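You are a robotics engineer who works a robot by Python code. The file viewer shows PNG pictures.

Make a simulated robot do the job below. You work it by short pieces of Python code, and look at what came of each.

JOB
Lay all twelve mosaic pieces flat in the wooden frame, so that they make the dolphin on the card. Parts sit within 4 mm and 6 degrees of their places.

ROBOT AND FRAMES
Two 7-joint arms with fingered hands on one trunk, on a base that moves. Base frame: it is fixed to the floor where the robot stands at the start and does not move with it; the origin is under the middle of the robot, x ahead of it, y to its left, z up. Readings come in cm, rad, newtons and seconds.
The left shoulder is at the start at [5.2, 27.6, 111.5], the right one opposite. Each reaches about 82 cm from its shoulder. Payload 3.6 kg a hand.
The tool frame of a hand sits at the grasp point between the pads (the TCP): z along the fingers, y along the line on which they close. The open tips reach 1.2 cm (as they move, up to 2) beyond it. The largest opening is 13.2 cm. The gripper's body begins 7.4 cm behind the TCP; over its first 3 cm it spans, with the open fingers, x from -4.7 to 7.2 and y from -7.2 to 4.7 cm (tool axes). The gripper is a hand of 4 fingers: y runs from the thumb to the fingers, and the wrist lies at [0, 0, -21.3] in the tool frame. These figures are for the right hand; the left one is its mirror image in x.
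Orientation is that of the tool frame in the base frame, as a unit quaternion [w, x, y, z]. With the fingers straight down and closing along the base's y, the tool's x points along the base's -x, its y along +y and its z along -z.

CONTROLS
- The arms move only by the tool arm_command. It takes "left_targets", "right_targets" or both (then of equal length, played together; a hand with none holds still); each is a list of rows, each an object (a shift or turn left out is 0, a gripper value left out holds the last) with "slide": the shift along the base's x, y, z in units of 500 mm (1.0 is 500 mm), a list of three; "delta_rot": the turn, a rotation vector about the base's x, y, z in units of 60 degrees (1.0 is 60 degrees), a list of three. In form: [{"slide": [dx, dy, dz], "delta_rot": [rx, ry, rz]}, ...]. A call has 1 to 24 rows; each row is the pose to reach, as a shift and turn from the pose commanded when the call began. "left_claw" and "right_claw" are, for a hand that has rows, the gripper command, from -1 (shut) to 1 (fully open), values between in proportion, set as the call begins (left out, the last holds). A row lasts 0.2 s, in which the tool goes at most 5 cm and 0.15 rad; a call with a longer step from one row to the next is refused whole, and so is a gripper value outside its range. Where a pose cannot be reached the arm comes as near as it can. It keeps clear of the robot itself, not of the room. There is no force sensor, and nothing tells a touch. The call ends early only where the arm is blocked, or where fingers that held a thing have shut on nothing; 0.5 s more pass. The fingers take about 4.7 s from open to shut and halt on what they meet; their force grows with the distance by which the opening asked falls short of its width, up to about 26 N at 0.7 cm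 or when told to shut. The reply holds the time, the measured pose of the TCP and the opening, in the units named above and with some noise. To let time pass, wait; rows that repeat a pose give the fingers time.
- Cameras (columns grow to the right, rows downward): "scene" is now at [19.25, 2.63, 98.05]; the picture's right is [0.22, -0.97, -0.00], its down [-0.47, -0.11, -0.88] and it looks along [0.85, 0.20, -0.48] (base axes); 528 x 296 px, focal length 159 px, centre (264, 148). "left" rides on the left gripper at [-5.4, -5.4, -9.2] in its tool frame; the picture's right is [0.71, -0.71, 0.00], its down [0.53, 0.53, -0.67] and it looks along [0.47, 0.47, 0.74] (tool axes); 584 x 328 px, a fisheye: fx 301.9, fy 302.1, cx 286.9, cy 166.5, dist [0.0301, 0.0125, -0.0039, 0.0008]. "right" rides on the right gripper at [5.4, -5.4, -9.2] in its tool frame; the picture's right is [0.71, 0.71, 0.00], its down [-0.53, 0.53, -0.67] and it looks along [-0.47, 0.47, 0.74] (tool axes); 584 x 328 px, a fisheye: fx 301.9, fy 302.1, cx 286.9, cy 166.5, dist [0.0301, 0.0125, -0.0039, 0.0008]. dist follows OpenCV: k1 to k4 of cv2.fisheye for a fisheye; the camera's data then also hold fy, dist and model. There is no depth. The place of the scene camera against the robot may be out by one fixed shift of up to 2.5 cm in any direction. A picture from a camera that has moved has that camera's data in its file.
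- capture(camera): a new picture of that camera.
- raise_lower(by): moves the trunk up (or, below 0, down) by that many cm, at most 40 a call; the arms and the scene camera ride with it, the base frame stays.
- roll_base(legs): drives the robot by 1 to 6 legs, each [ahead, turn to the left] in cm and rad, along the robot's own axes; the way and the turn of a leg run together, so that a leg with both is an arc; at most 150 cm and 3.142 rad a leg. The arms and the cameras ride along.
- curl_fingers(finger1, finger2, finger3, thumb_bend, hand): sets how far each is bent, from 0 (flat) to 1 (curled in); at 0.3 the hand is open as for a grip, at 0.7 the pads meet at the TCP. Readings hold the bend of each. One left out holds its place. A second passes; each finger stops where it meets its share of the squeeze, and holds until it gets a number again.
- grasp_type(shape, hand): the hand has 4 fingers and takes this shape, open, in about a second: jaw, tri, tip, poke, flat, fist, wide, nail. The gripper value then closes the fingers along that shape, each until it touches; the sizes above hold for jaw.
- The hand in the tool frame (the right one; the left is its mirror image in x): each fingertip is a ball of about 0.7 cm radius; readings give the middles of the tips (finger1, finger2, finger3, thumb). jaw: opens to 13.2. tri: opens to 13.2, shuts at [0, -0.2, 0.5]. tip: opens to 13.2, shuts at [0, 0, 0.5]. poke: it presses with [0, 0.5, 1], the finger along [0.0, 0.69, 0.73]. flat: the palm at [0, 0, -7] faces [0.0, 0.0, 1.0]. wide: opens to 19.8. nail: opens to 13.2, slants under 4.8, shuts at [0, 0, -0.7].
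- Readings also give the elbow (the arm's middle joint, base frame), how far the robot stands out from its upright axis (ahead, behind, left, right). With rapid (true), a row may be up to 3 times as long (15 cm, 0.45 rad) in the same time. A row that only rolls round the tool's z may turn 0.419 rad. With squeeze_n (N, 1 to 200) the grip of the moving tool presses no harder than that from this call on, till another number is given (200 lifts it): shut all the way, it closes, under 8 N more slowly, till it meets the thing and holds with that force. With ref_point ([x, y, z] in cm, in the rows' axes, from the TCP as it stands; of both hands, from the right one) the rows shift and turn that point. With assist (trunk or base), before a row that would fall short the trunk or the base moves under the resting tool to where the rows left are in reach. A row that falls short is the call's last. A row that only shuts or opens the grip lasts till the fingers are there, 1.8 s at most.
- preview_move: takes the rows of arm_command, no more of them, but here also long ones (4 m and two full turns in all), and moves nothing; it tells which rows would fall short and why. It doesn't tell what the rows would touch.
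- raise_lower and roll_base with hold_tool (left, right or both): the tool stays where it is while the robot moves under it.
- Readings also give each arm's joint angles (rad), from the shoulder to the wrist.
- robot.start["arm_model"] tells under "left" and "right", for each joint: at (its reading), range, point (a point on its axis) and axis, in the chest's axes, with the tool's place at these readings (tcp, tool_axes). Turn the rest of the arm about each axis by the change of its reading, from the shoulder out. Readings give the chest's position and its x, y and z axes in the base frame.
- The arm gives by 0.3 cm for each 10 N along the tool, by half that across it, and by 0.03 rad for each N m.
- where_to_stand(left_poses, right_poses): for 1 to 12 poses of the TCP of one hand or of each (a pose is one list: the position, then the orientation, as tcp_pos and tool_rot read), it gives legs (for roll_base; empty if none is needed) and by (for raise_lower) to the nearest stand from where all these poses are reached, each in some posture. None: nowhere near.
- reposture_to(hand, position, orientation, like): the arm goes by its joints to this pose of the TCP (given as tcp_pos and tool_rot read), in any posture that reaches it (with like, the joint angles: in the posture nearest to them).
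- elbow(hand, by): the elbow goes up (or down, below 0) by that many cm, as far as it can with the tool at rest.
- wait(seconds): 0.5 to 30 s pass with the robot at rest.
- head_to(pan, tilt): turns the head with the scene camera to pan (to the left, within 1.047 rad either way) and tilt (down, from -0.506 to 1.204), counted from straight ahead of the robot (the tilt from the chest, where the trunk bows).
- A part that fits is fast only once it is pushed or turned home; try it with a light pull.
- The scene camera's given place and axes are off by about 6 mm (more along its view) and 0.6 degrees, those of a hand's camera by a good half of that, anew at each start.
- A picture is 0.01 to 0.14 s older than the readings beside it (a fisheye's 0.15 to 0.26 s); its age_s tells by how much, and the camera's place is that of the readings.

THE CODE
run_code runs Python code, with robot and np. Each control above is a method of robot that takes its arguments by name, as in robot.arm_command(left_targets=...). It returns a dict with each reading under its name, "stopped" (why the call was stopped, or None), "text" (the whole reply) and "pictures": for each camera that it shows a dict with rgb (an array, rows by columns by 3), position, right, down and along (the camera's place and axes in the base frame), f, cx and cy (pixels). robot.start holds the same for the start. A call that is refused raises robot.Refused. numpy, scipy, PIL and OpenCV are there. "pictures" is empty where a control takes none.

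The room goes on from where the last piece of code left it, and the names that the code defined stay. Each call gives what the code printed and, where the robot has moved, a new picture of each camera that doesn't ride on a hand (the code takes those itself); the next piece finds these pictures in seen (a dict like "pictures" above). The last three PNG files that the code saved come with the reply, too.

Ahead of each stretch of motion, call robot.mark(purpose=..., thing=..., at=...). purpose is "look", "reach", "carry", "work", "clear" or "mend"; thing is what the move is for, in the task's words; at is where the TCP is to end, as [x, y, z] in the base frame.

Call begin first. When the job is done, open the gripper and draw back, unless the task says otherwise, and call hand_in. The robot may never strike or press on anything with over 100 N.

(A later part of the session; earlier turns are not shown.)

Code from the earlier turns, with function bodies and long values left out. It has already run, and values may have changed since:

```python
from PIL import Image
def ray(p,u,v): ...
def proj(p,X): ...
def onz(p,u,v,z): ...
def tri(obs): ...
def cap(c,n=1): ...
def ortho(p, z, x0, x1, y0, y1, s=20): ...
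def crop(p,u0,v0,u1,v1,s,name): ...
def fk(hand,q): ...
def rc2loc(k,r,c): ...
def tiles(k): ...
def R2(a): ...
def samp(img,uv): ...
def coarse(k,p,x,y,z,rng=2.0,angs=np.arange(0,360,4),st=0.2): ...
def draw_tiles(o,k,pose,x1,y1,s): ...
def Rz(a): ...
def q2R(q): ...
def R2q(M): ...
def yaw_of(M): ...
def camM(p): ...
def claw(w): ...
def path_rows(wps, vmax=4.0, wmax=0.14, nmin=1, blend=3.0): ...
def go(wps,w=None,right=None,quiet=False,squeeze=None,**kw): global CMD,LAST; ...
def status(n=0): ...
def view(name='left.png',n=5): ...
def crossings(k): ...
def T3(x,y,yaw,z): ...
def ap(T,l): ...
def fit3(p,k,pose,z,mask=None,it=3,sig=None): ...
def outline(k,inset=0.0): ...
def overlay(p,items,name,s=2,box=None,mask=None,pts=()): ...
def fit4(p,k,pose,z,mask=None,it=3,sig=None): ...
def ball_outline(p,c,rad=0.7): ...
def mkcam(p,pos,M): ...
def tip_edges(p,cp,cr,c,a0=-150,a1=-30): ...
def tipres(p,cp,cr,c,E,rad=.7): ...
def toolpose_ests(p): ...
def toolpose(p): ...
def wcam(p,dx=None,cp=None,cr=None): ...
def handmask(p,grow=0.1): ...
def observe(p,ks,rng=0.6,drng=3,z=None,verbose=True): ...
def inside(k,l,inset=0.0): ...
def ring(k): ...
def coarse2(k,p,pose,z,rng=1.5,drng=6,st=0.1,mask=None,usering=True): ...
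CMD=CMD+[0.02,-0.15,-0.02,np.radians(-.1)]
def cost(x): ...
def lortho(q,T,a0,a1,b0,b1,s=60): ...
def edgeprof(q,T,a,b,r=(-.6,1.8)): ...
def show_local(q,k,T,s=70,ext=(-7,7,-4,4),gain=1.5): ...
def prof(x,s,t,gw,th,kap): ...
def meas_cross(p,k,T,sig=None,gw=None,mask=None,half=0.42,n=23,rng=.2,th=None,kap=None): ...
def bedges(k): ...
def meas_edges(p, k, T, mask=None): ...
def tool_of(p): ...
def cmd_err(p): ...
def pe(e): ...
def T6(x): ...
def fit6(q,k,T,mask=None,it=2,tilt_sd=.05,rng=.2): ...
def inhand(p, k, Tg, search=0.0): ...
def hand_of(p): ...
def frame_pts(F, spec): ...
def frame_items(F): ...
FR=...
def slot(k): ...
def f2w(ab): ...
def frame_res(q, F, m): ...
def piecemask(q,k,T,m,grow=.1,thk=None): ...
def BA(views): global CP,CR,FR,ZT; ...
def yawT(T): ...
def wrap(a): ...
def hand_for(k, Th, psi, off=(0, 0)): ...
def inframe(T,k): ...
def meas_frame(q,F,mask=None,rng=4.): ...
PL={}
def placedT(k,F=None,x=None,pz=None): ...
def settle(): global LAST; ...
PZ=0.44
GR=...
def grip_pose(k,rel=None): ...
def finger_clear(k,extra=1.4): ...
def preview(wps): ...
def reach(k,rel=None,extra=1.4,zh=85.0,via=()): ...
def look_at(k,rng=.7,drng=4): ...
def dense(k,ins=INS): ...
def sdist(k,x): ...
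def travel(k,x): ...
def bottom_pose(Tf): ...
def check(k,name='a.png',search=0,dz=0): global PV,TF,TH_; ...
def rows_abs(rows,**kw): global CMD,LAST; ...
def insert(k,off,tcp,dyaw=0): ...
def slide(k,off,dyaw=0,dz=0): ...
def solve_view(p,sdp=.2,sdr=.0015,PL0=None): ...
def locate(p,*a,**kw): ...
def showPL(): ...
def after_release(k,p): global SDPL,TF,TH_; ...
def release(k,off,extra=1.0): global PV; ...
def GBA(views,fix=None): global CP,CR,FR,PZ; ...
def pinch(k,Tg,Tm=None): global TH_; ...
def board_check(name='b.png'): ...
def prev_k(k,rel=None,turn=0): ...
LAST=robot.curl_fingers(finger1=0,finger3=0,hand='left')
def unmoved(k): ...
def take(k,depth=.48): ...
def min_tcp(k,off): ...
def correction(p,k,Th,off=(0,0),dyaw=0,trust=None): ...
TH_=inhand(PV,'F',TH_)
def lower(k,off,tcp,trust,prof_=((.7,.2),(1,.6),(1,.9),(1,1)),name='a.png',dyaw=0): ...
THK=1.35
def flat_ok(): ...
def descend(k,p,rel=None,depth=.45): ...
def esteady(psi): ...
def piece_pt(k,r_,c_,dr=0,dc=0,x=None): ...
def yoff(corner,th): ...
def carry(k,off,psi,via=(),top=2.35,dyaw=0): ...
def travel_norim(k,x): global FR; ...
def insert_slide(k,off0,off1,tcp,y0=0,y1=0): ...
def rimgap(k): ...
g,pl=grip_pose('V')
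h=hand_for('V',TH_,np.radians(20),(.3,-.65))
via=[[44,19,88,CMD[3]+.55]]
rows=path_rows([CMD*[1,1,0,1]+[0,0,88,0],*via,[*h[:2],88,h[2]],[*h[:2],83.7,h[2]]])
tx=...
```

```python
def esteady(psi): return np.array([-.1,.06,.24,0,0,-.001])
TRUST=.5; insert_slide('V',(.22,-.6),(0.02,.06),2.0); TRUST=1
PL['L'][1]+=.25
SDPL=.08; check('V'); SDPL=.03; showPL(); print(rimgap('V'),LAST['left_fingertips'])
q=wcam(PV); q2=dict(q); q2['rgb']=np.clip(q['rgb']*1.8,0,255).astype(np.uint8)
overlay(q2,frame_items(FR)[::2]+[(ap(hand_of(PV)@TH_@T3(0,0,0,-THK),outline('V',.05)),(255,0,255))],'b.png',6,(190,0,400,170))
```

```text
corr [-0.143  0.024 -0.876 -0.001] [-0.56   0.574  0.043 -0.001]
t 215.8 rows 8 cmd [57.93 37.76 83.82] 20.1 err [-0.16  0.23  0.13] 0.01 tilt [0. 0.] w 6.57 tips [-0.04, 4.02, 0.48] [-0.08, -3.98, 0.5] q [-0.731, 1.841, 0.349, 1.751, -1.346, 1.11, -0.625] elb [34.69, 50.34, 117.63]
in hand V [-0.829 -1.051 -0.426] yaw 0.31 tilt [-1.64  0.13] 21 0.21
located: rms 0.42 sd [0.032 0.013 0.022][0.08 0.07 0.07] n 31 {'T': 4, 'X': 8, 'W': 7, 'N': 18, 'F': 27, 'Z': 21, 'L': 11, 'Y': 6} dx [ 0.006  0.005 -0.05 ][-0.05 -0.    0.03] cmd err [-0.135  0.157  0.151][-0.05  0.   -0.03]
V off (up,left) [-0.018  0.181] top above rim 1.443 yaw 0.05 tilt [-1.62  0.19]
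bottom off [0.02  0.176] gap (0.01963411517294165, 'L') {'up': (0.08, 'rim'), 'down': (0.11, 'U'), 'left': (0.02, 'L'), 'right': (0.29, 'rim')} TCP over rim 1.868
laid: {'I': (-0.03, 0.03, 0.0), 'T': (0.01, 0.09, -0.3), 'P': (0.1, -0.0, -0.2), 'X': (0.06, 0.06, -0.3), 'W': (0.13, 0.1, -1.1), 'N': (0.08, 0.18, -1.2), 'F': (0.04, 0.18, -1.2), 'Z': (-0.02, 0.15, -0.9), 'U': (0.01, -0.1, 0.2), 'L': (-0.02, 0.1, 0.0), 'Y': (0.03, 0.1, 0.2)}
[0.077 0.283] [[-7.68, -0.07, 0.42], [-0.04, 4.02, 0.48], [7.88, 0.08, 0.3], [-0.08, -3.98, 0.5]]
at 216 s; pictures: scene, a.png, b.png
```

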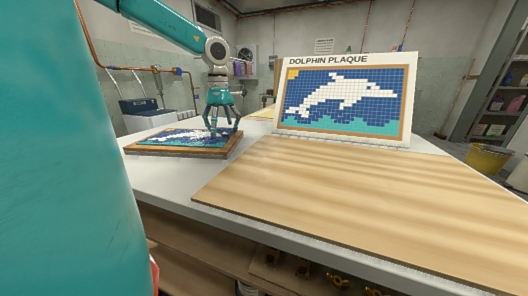

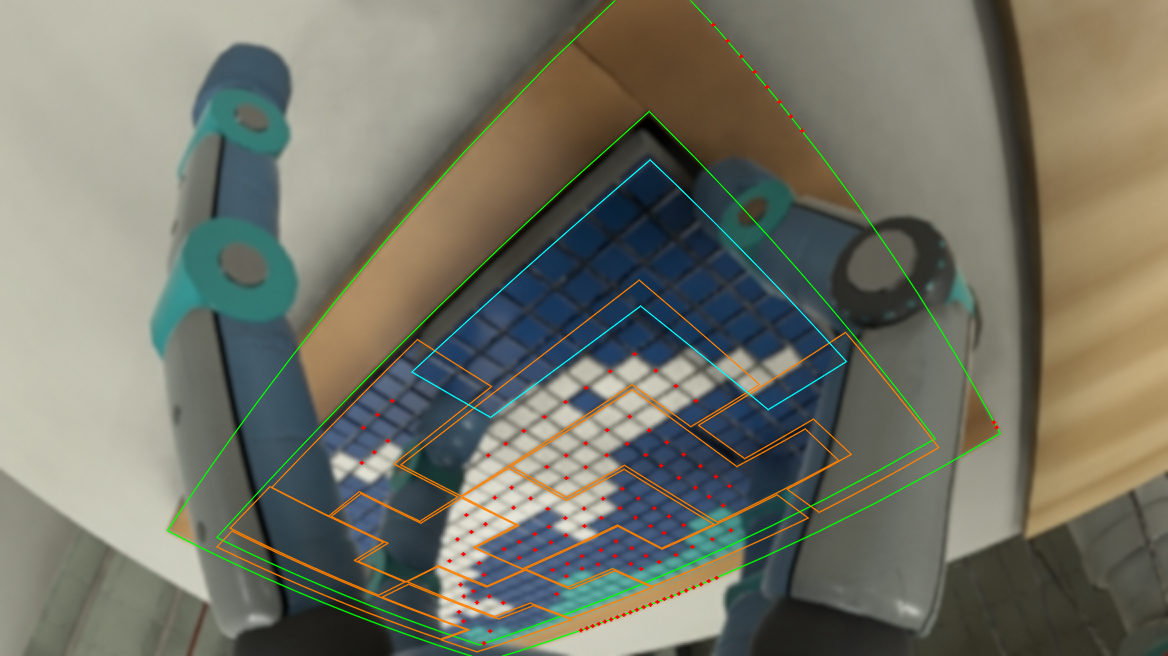

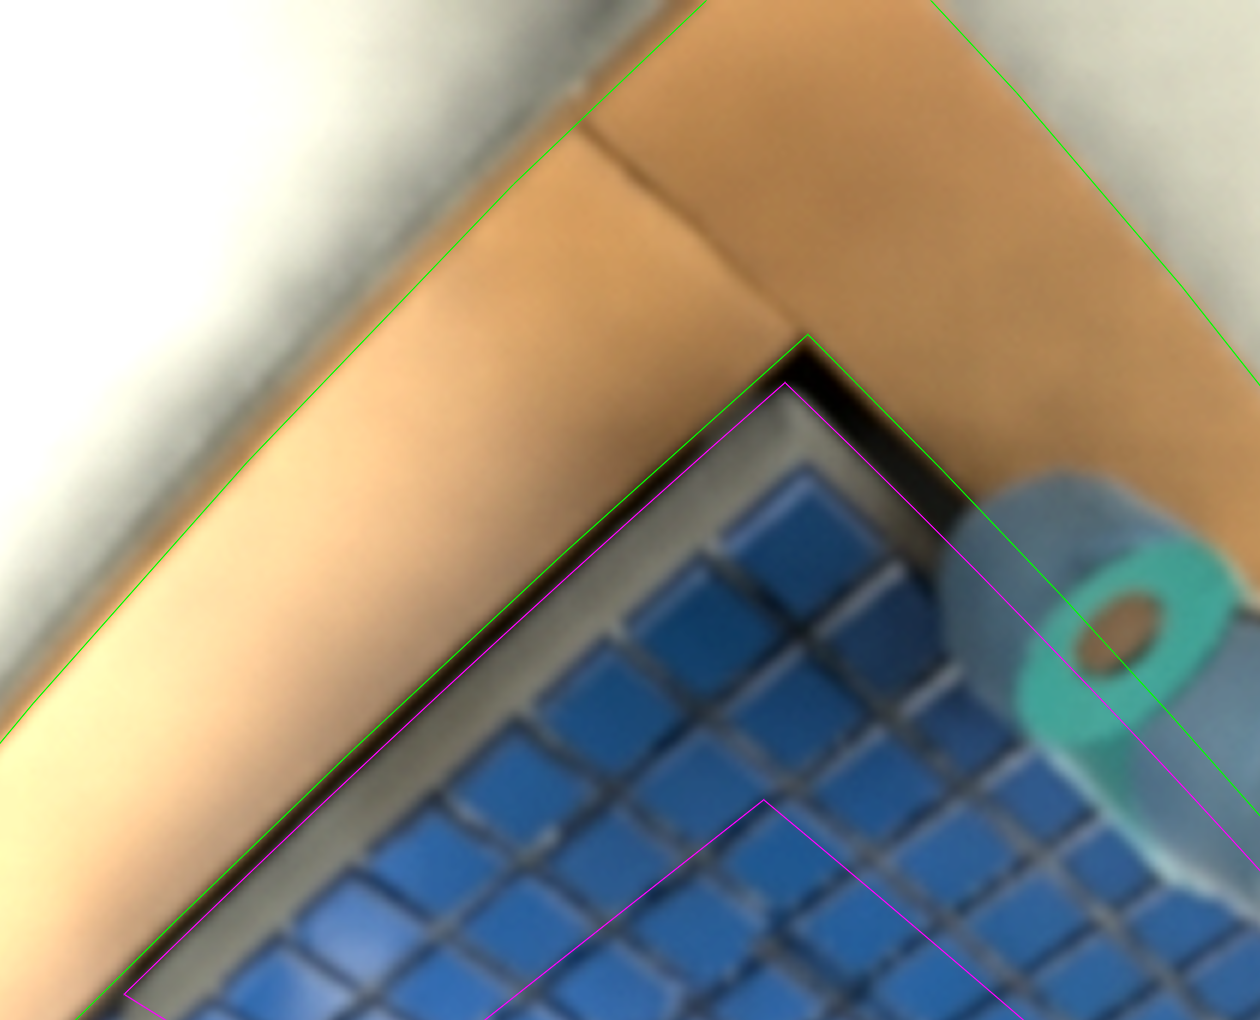

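```python
release('V',(.02,.1)); overlay(wcam(PV),[],'b.png',2); print(flat_ok())
```

```text
t 217.8 rows 1 cmd [57.93 37.76 83.82] 20.1 err [-0.15  0.23  0.16] 0.01 tilt [0. 0.] w 8.05 tips [0.06, 4.67, 0.5] [-0.05, -4.65, 0.47] q [-0.731, 1.841, 0.347, 1.751, -1.346, 1.11, -0.625] elb [34.69, 50.34, 117.63]
located: rms 0.46 sd [0.034 0.013 0.014][0.07 0.06 0.08] n 28 {'T': 4, 'X': 9, 'W': 7, 'N': 17, 'F': 28, 'Z': 23, 'U': 3, 'L': 22, 'Y': 11, 'V': 27} dx [ 0.02   0.003 -0.034][-0.05  0.02  0.  ] cmd err [-0.126  0.166  0.172][-0.08  0.03 -0.03]
in hand V [-0.874 -1.053 -1.442] yaw 0.55 tilt [-0.33  0.26] 27 0.19
V off (up,left) [-0.052  0.184] top above rim 0.449 yaw 0.28 tilt [-0.28  0.32]
laid: {'I': (-0.03, 0.03, 0.0), 'T': (-0.01, 0.1, -0.2), 'P': (0.1, -0.0, -0.2), 'X': (0.06, 0.04, -0.3), 'W': (0.13, 0.1, -1.4), 'N': (0.11, 0.18, -1.0), 'F': (0.05, 0.19, -1.3), 'Z': (-0.02, 0.16, -1.0), 'U': (0.02, -0.09, 0.2), 'L': (-0.01, 0.1, 0.1), 'Y': (0.04, 0.1, 0.2), 'V': (-0.06, 0.19, 0.2)}
True
at 218 s; pictures: scene, a.png, b.png
```

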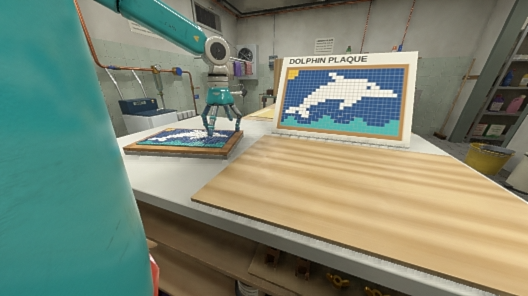

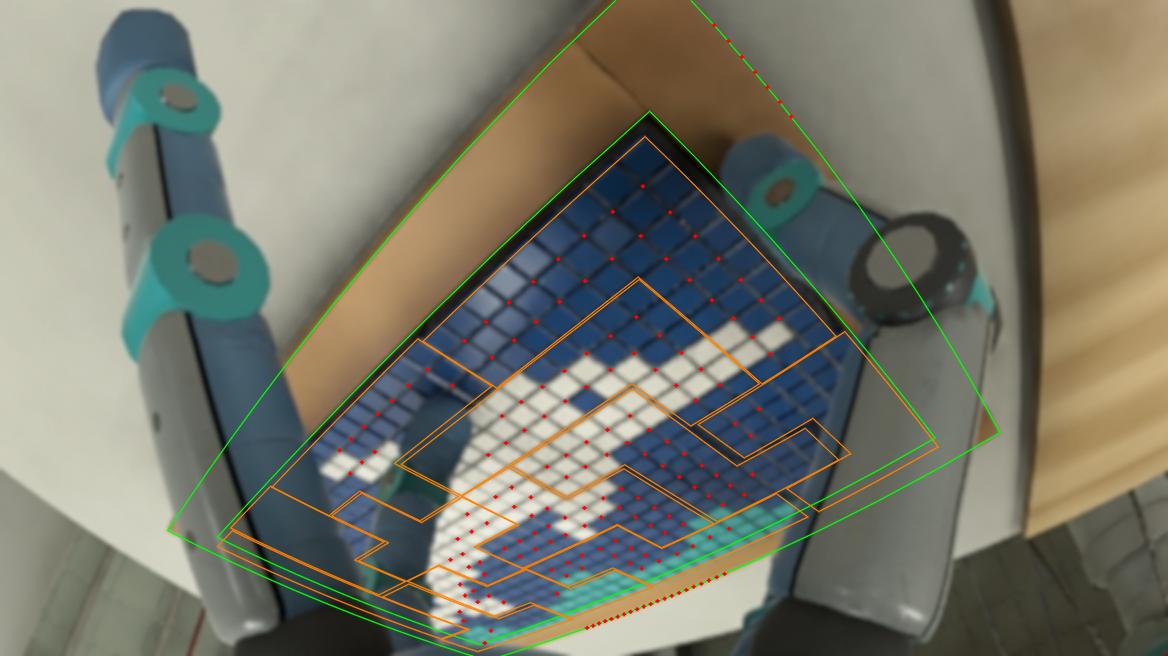

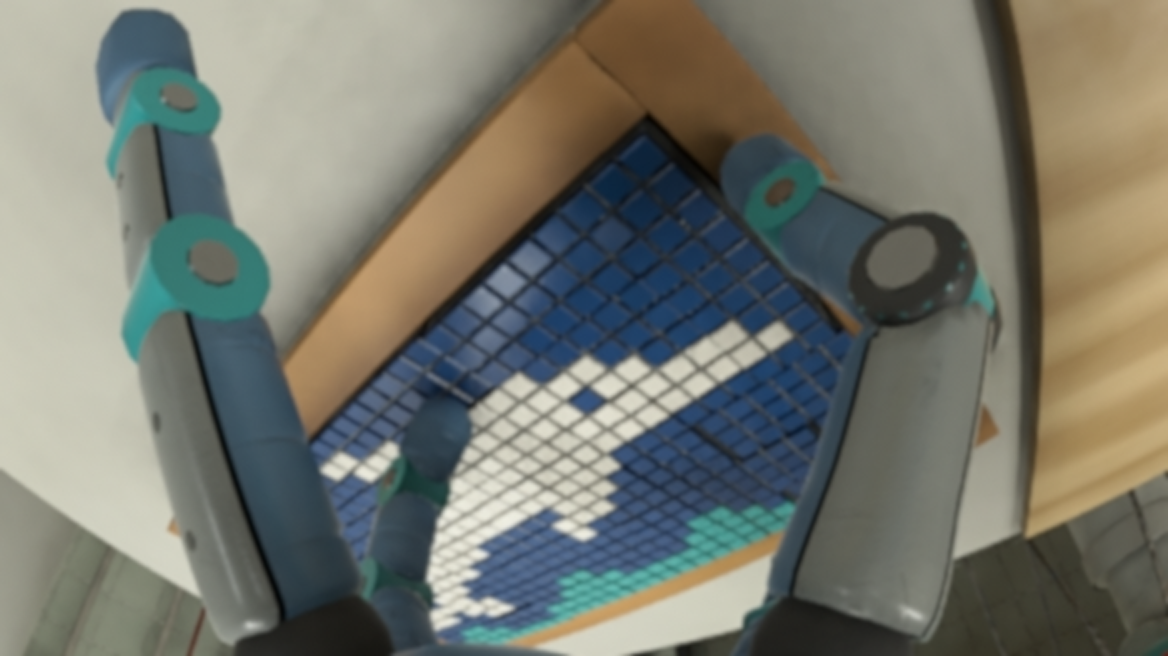

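```python
end=[*f2w([-.5,-10.5]),99.,np.radians(-25)]
robot.mark(purpose='clear',thing='dolphin mosaic in the wooden frame',at=[float(x) for x in end[:3]])
go([CMD+[0,0,7,0],end],w=13.2,nmin=10); settle()
PV=view('left.png',8); SDPL=.08; locate(PV,None,None,None); showPL()
q=wcam(PV)
for k in PL:
    T,m,e=fit6(q,k,placedT(k),PV['mask'],2); print(len(m),end=' '); inframe(T,k)
Tm=T3(*FR[:3],FR[3]+PZ)
Image.fromarray(lortho(q,Tm,-10,10,-15,15,40)).save('a.png')
bad=0
for k in PL:
    pts,cs=tiles(k); c=samp(PV['rgb'].astype(np.float32),proj(q,ap(placedT(k),pts))); s=c.mean(1)
    got=np.where((c[:,0]-c[:,2])/s>.35,'Y',np.where((c[:,1]-c[:,0]>15)&(c[:,1]>=c[:,2]-3),'t',np.where(c[:,2]-c[:,0]>6,'.','W'))); bad+=int((got!=np.array(cs)).sum())
print('tiles that differ from the card:',bad)
S5=cap('scene',4); crop(S5,110,110,260,170,8,'b.png')
```

```text
t 220.8 rows 10 cmd [53.11 33.65 99.  ] -25.0 err [0.03 0.03 0.03] 0.18 tilt [0.25 0.06] w 13.19 tips [-0.04, 7.28, 0.52] [0.0, -7.39, 0.49] q [-0.63, 1.641, 0.913, 1.967, -1.36, 1.761, -1.168] elb [31.89, 52.51, 114.62]
located: rms 0.37 sd [0.034 0.032 0.017][0.06 0.09 0.03] n 180 {'I': 6, 'T': 11, 'X': 22, 'W': 19, 'N': 28, 'F': 26, 'Z': 28, 'U': 28, 'L': 28, 'Y': 24, 'V': 28} dx [-0.027 -0.024  0.022][0.01 0.07 0.01] cmd err [-0.193 -0.016  0.212][ 0.03 -0.15  0.27]
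laid: {'I': (-0.02, 0.06, -0.3), 'T': (-0.01, 0.07, -0.1), 'P': (0.1, -0.0, -0.2), 'X': (0.07, 0.09, -0.6), 'W': (0.13, 0.11, -0.8), 'N': (0.06, 0.15, -1.1), 'F': (0.05, 0.19, -0.8), 'Z': (-0.03, 0.17, -1.1), 'U': (0.01, -0.08, 0.1), 'L': (-0.01, 0.12, 0.0), 'Y': (0.05, 0.11, -0.1), 'V': (-0.05, 0.2, 0.2)}
6 I off (up,left) [-0.028  0.071] top above rim 0.415 yaw -1.14 tilt [-0.56  3.43]
12 T off (up,left) [-0.002 -0.011] top above rim 0.512 yaw 0.12 tilt [0.55 0.79]
0 P off (up,left) [ 0.101 -0.002] top above rim 0.433 yaw -0.21 tilt [0. 0.]
25 X off (up,left) [ 0.04  -0.223] top above rim 0.795 yaw -0.65 tilt [0.12 0.06]
19 W off (up,left) [0.129 0.187] top above rim 0.372 yaw -0.59 tilt [ 1.01 -1.4 ]
27 N off (up,left) [0.091 0.048] top above rim 0.578 yaw -0.77 tilt [1.29 0.77]
26 F off (up,left) [0.049 0.228] top above rim 0.364 yaw -1.01 tilt [-1.05 -0.34]
28 Z off (up,left) [-0.027  0.192] top above rim 0.39 yaw -1.26 tilt [-0.87  1.35]
28 U off (up,left) [ 0.014 -0.097] top above rim 0.504 yaw -0.07 tilt [-0.91 -1.04]
28 L off (up,left) [-0.028  0.063] top above rim 0.556 yaw 0.07 tilt [0.16 0.59]
23 Y off (up,left) [0.021 0.034] top above rim 0.532 yaw 0.14 tilt [ 0.63 -0.25]
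28 V off (up,left) [-0.08   0.146] top above rim 0.584 yaw 0.42 tilt [ 1.23 -0.66]
tiles that differ from the card: 0
at 221 s; pictures: scene, left.png, a.png, b.png
```

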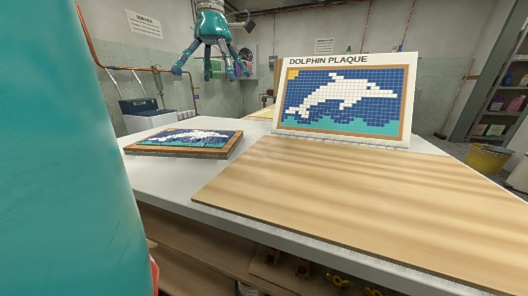

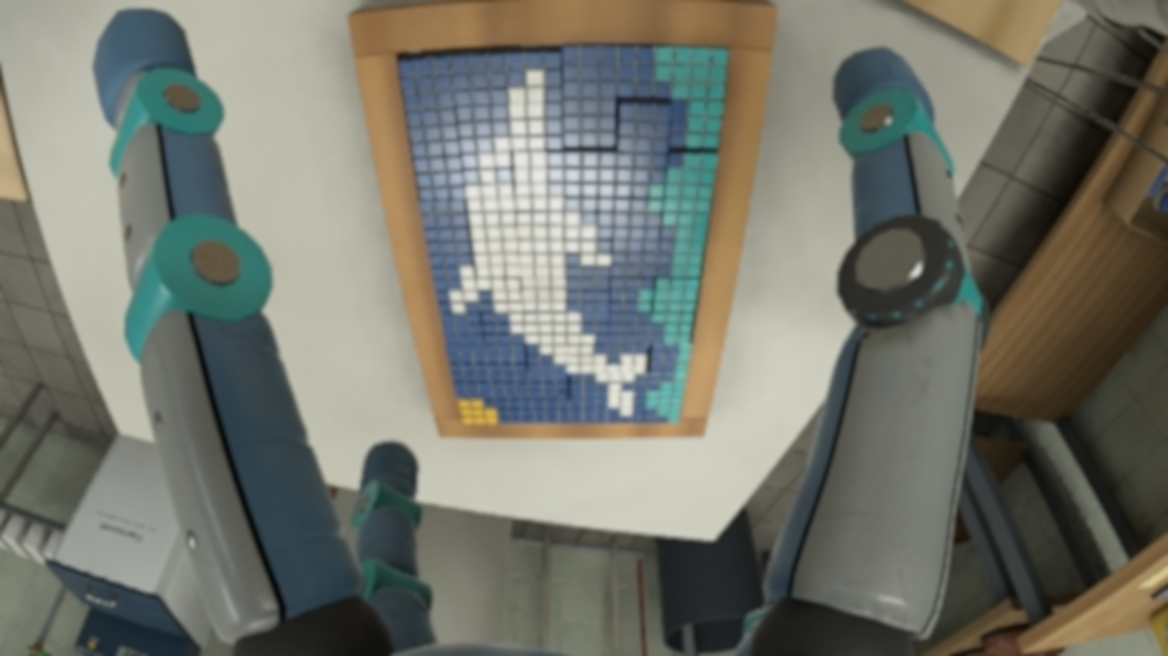

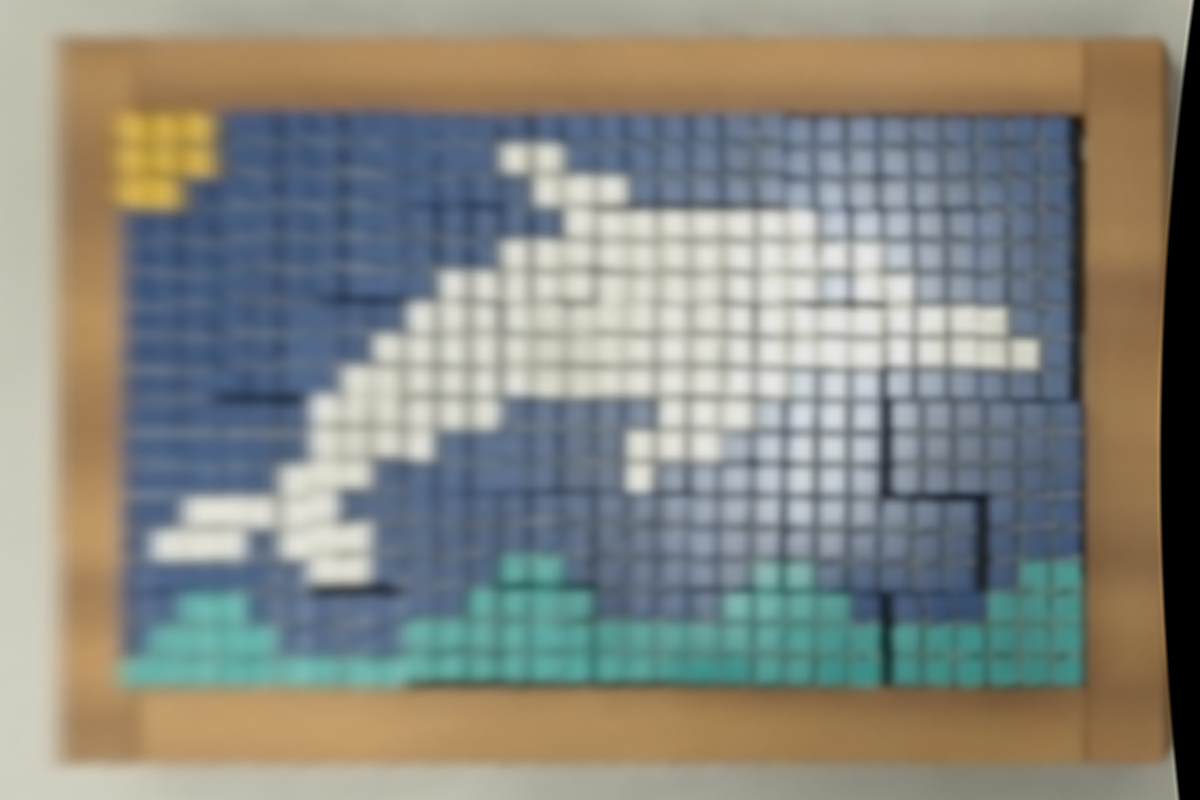

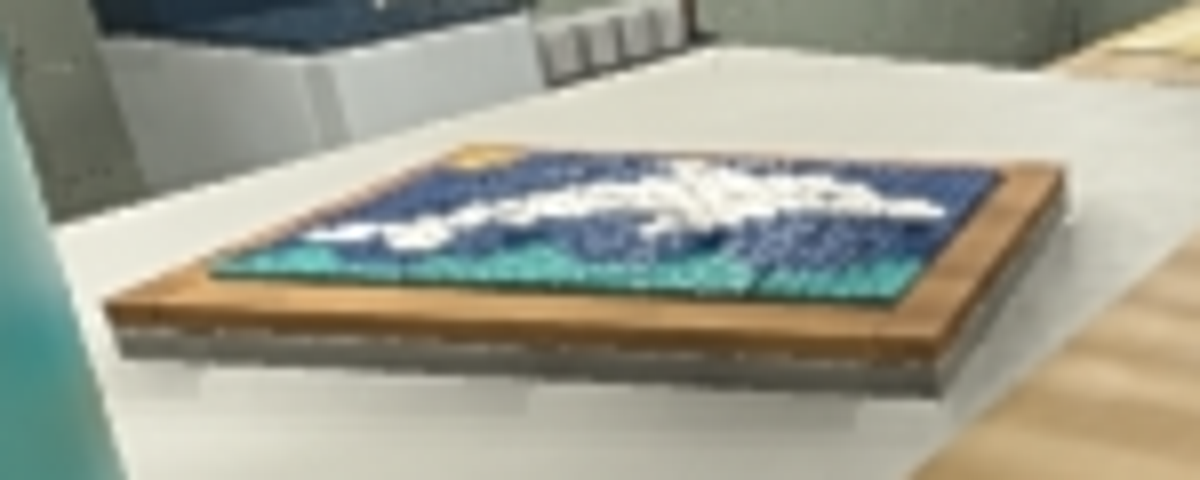

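Request:
hand_in()

```text
Handed in.
```

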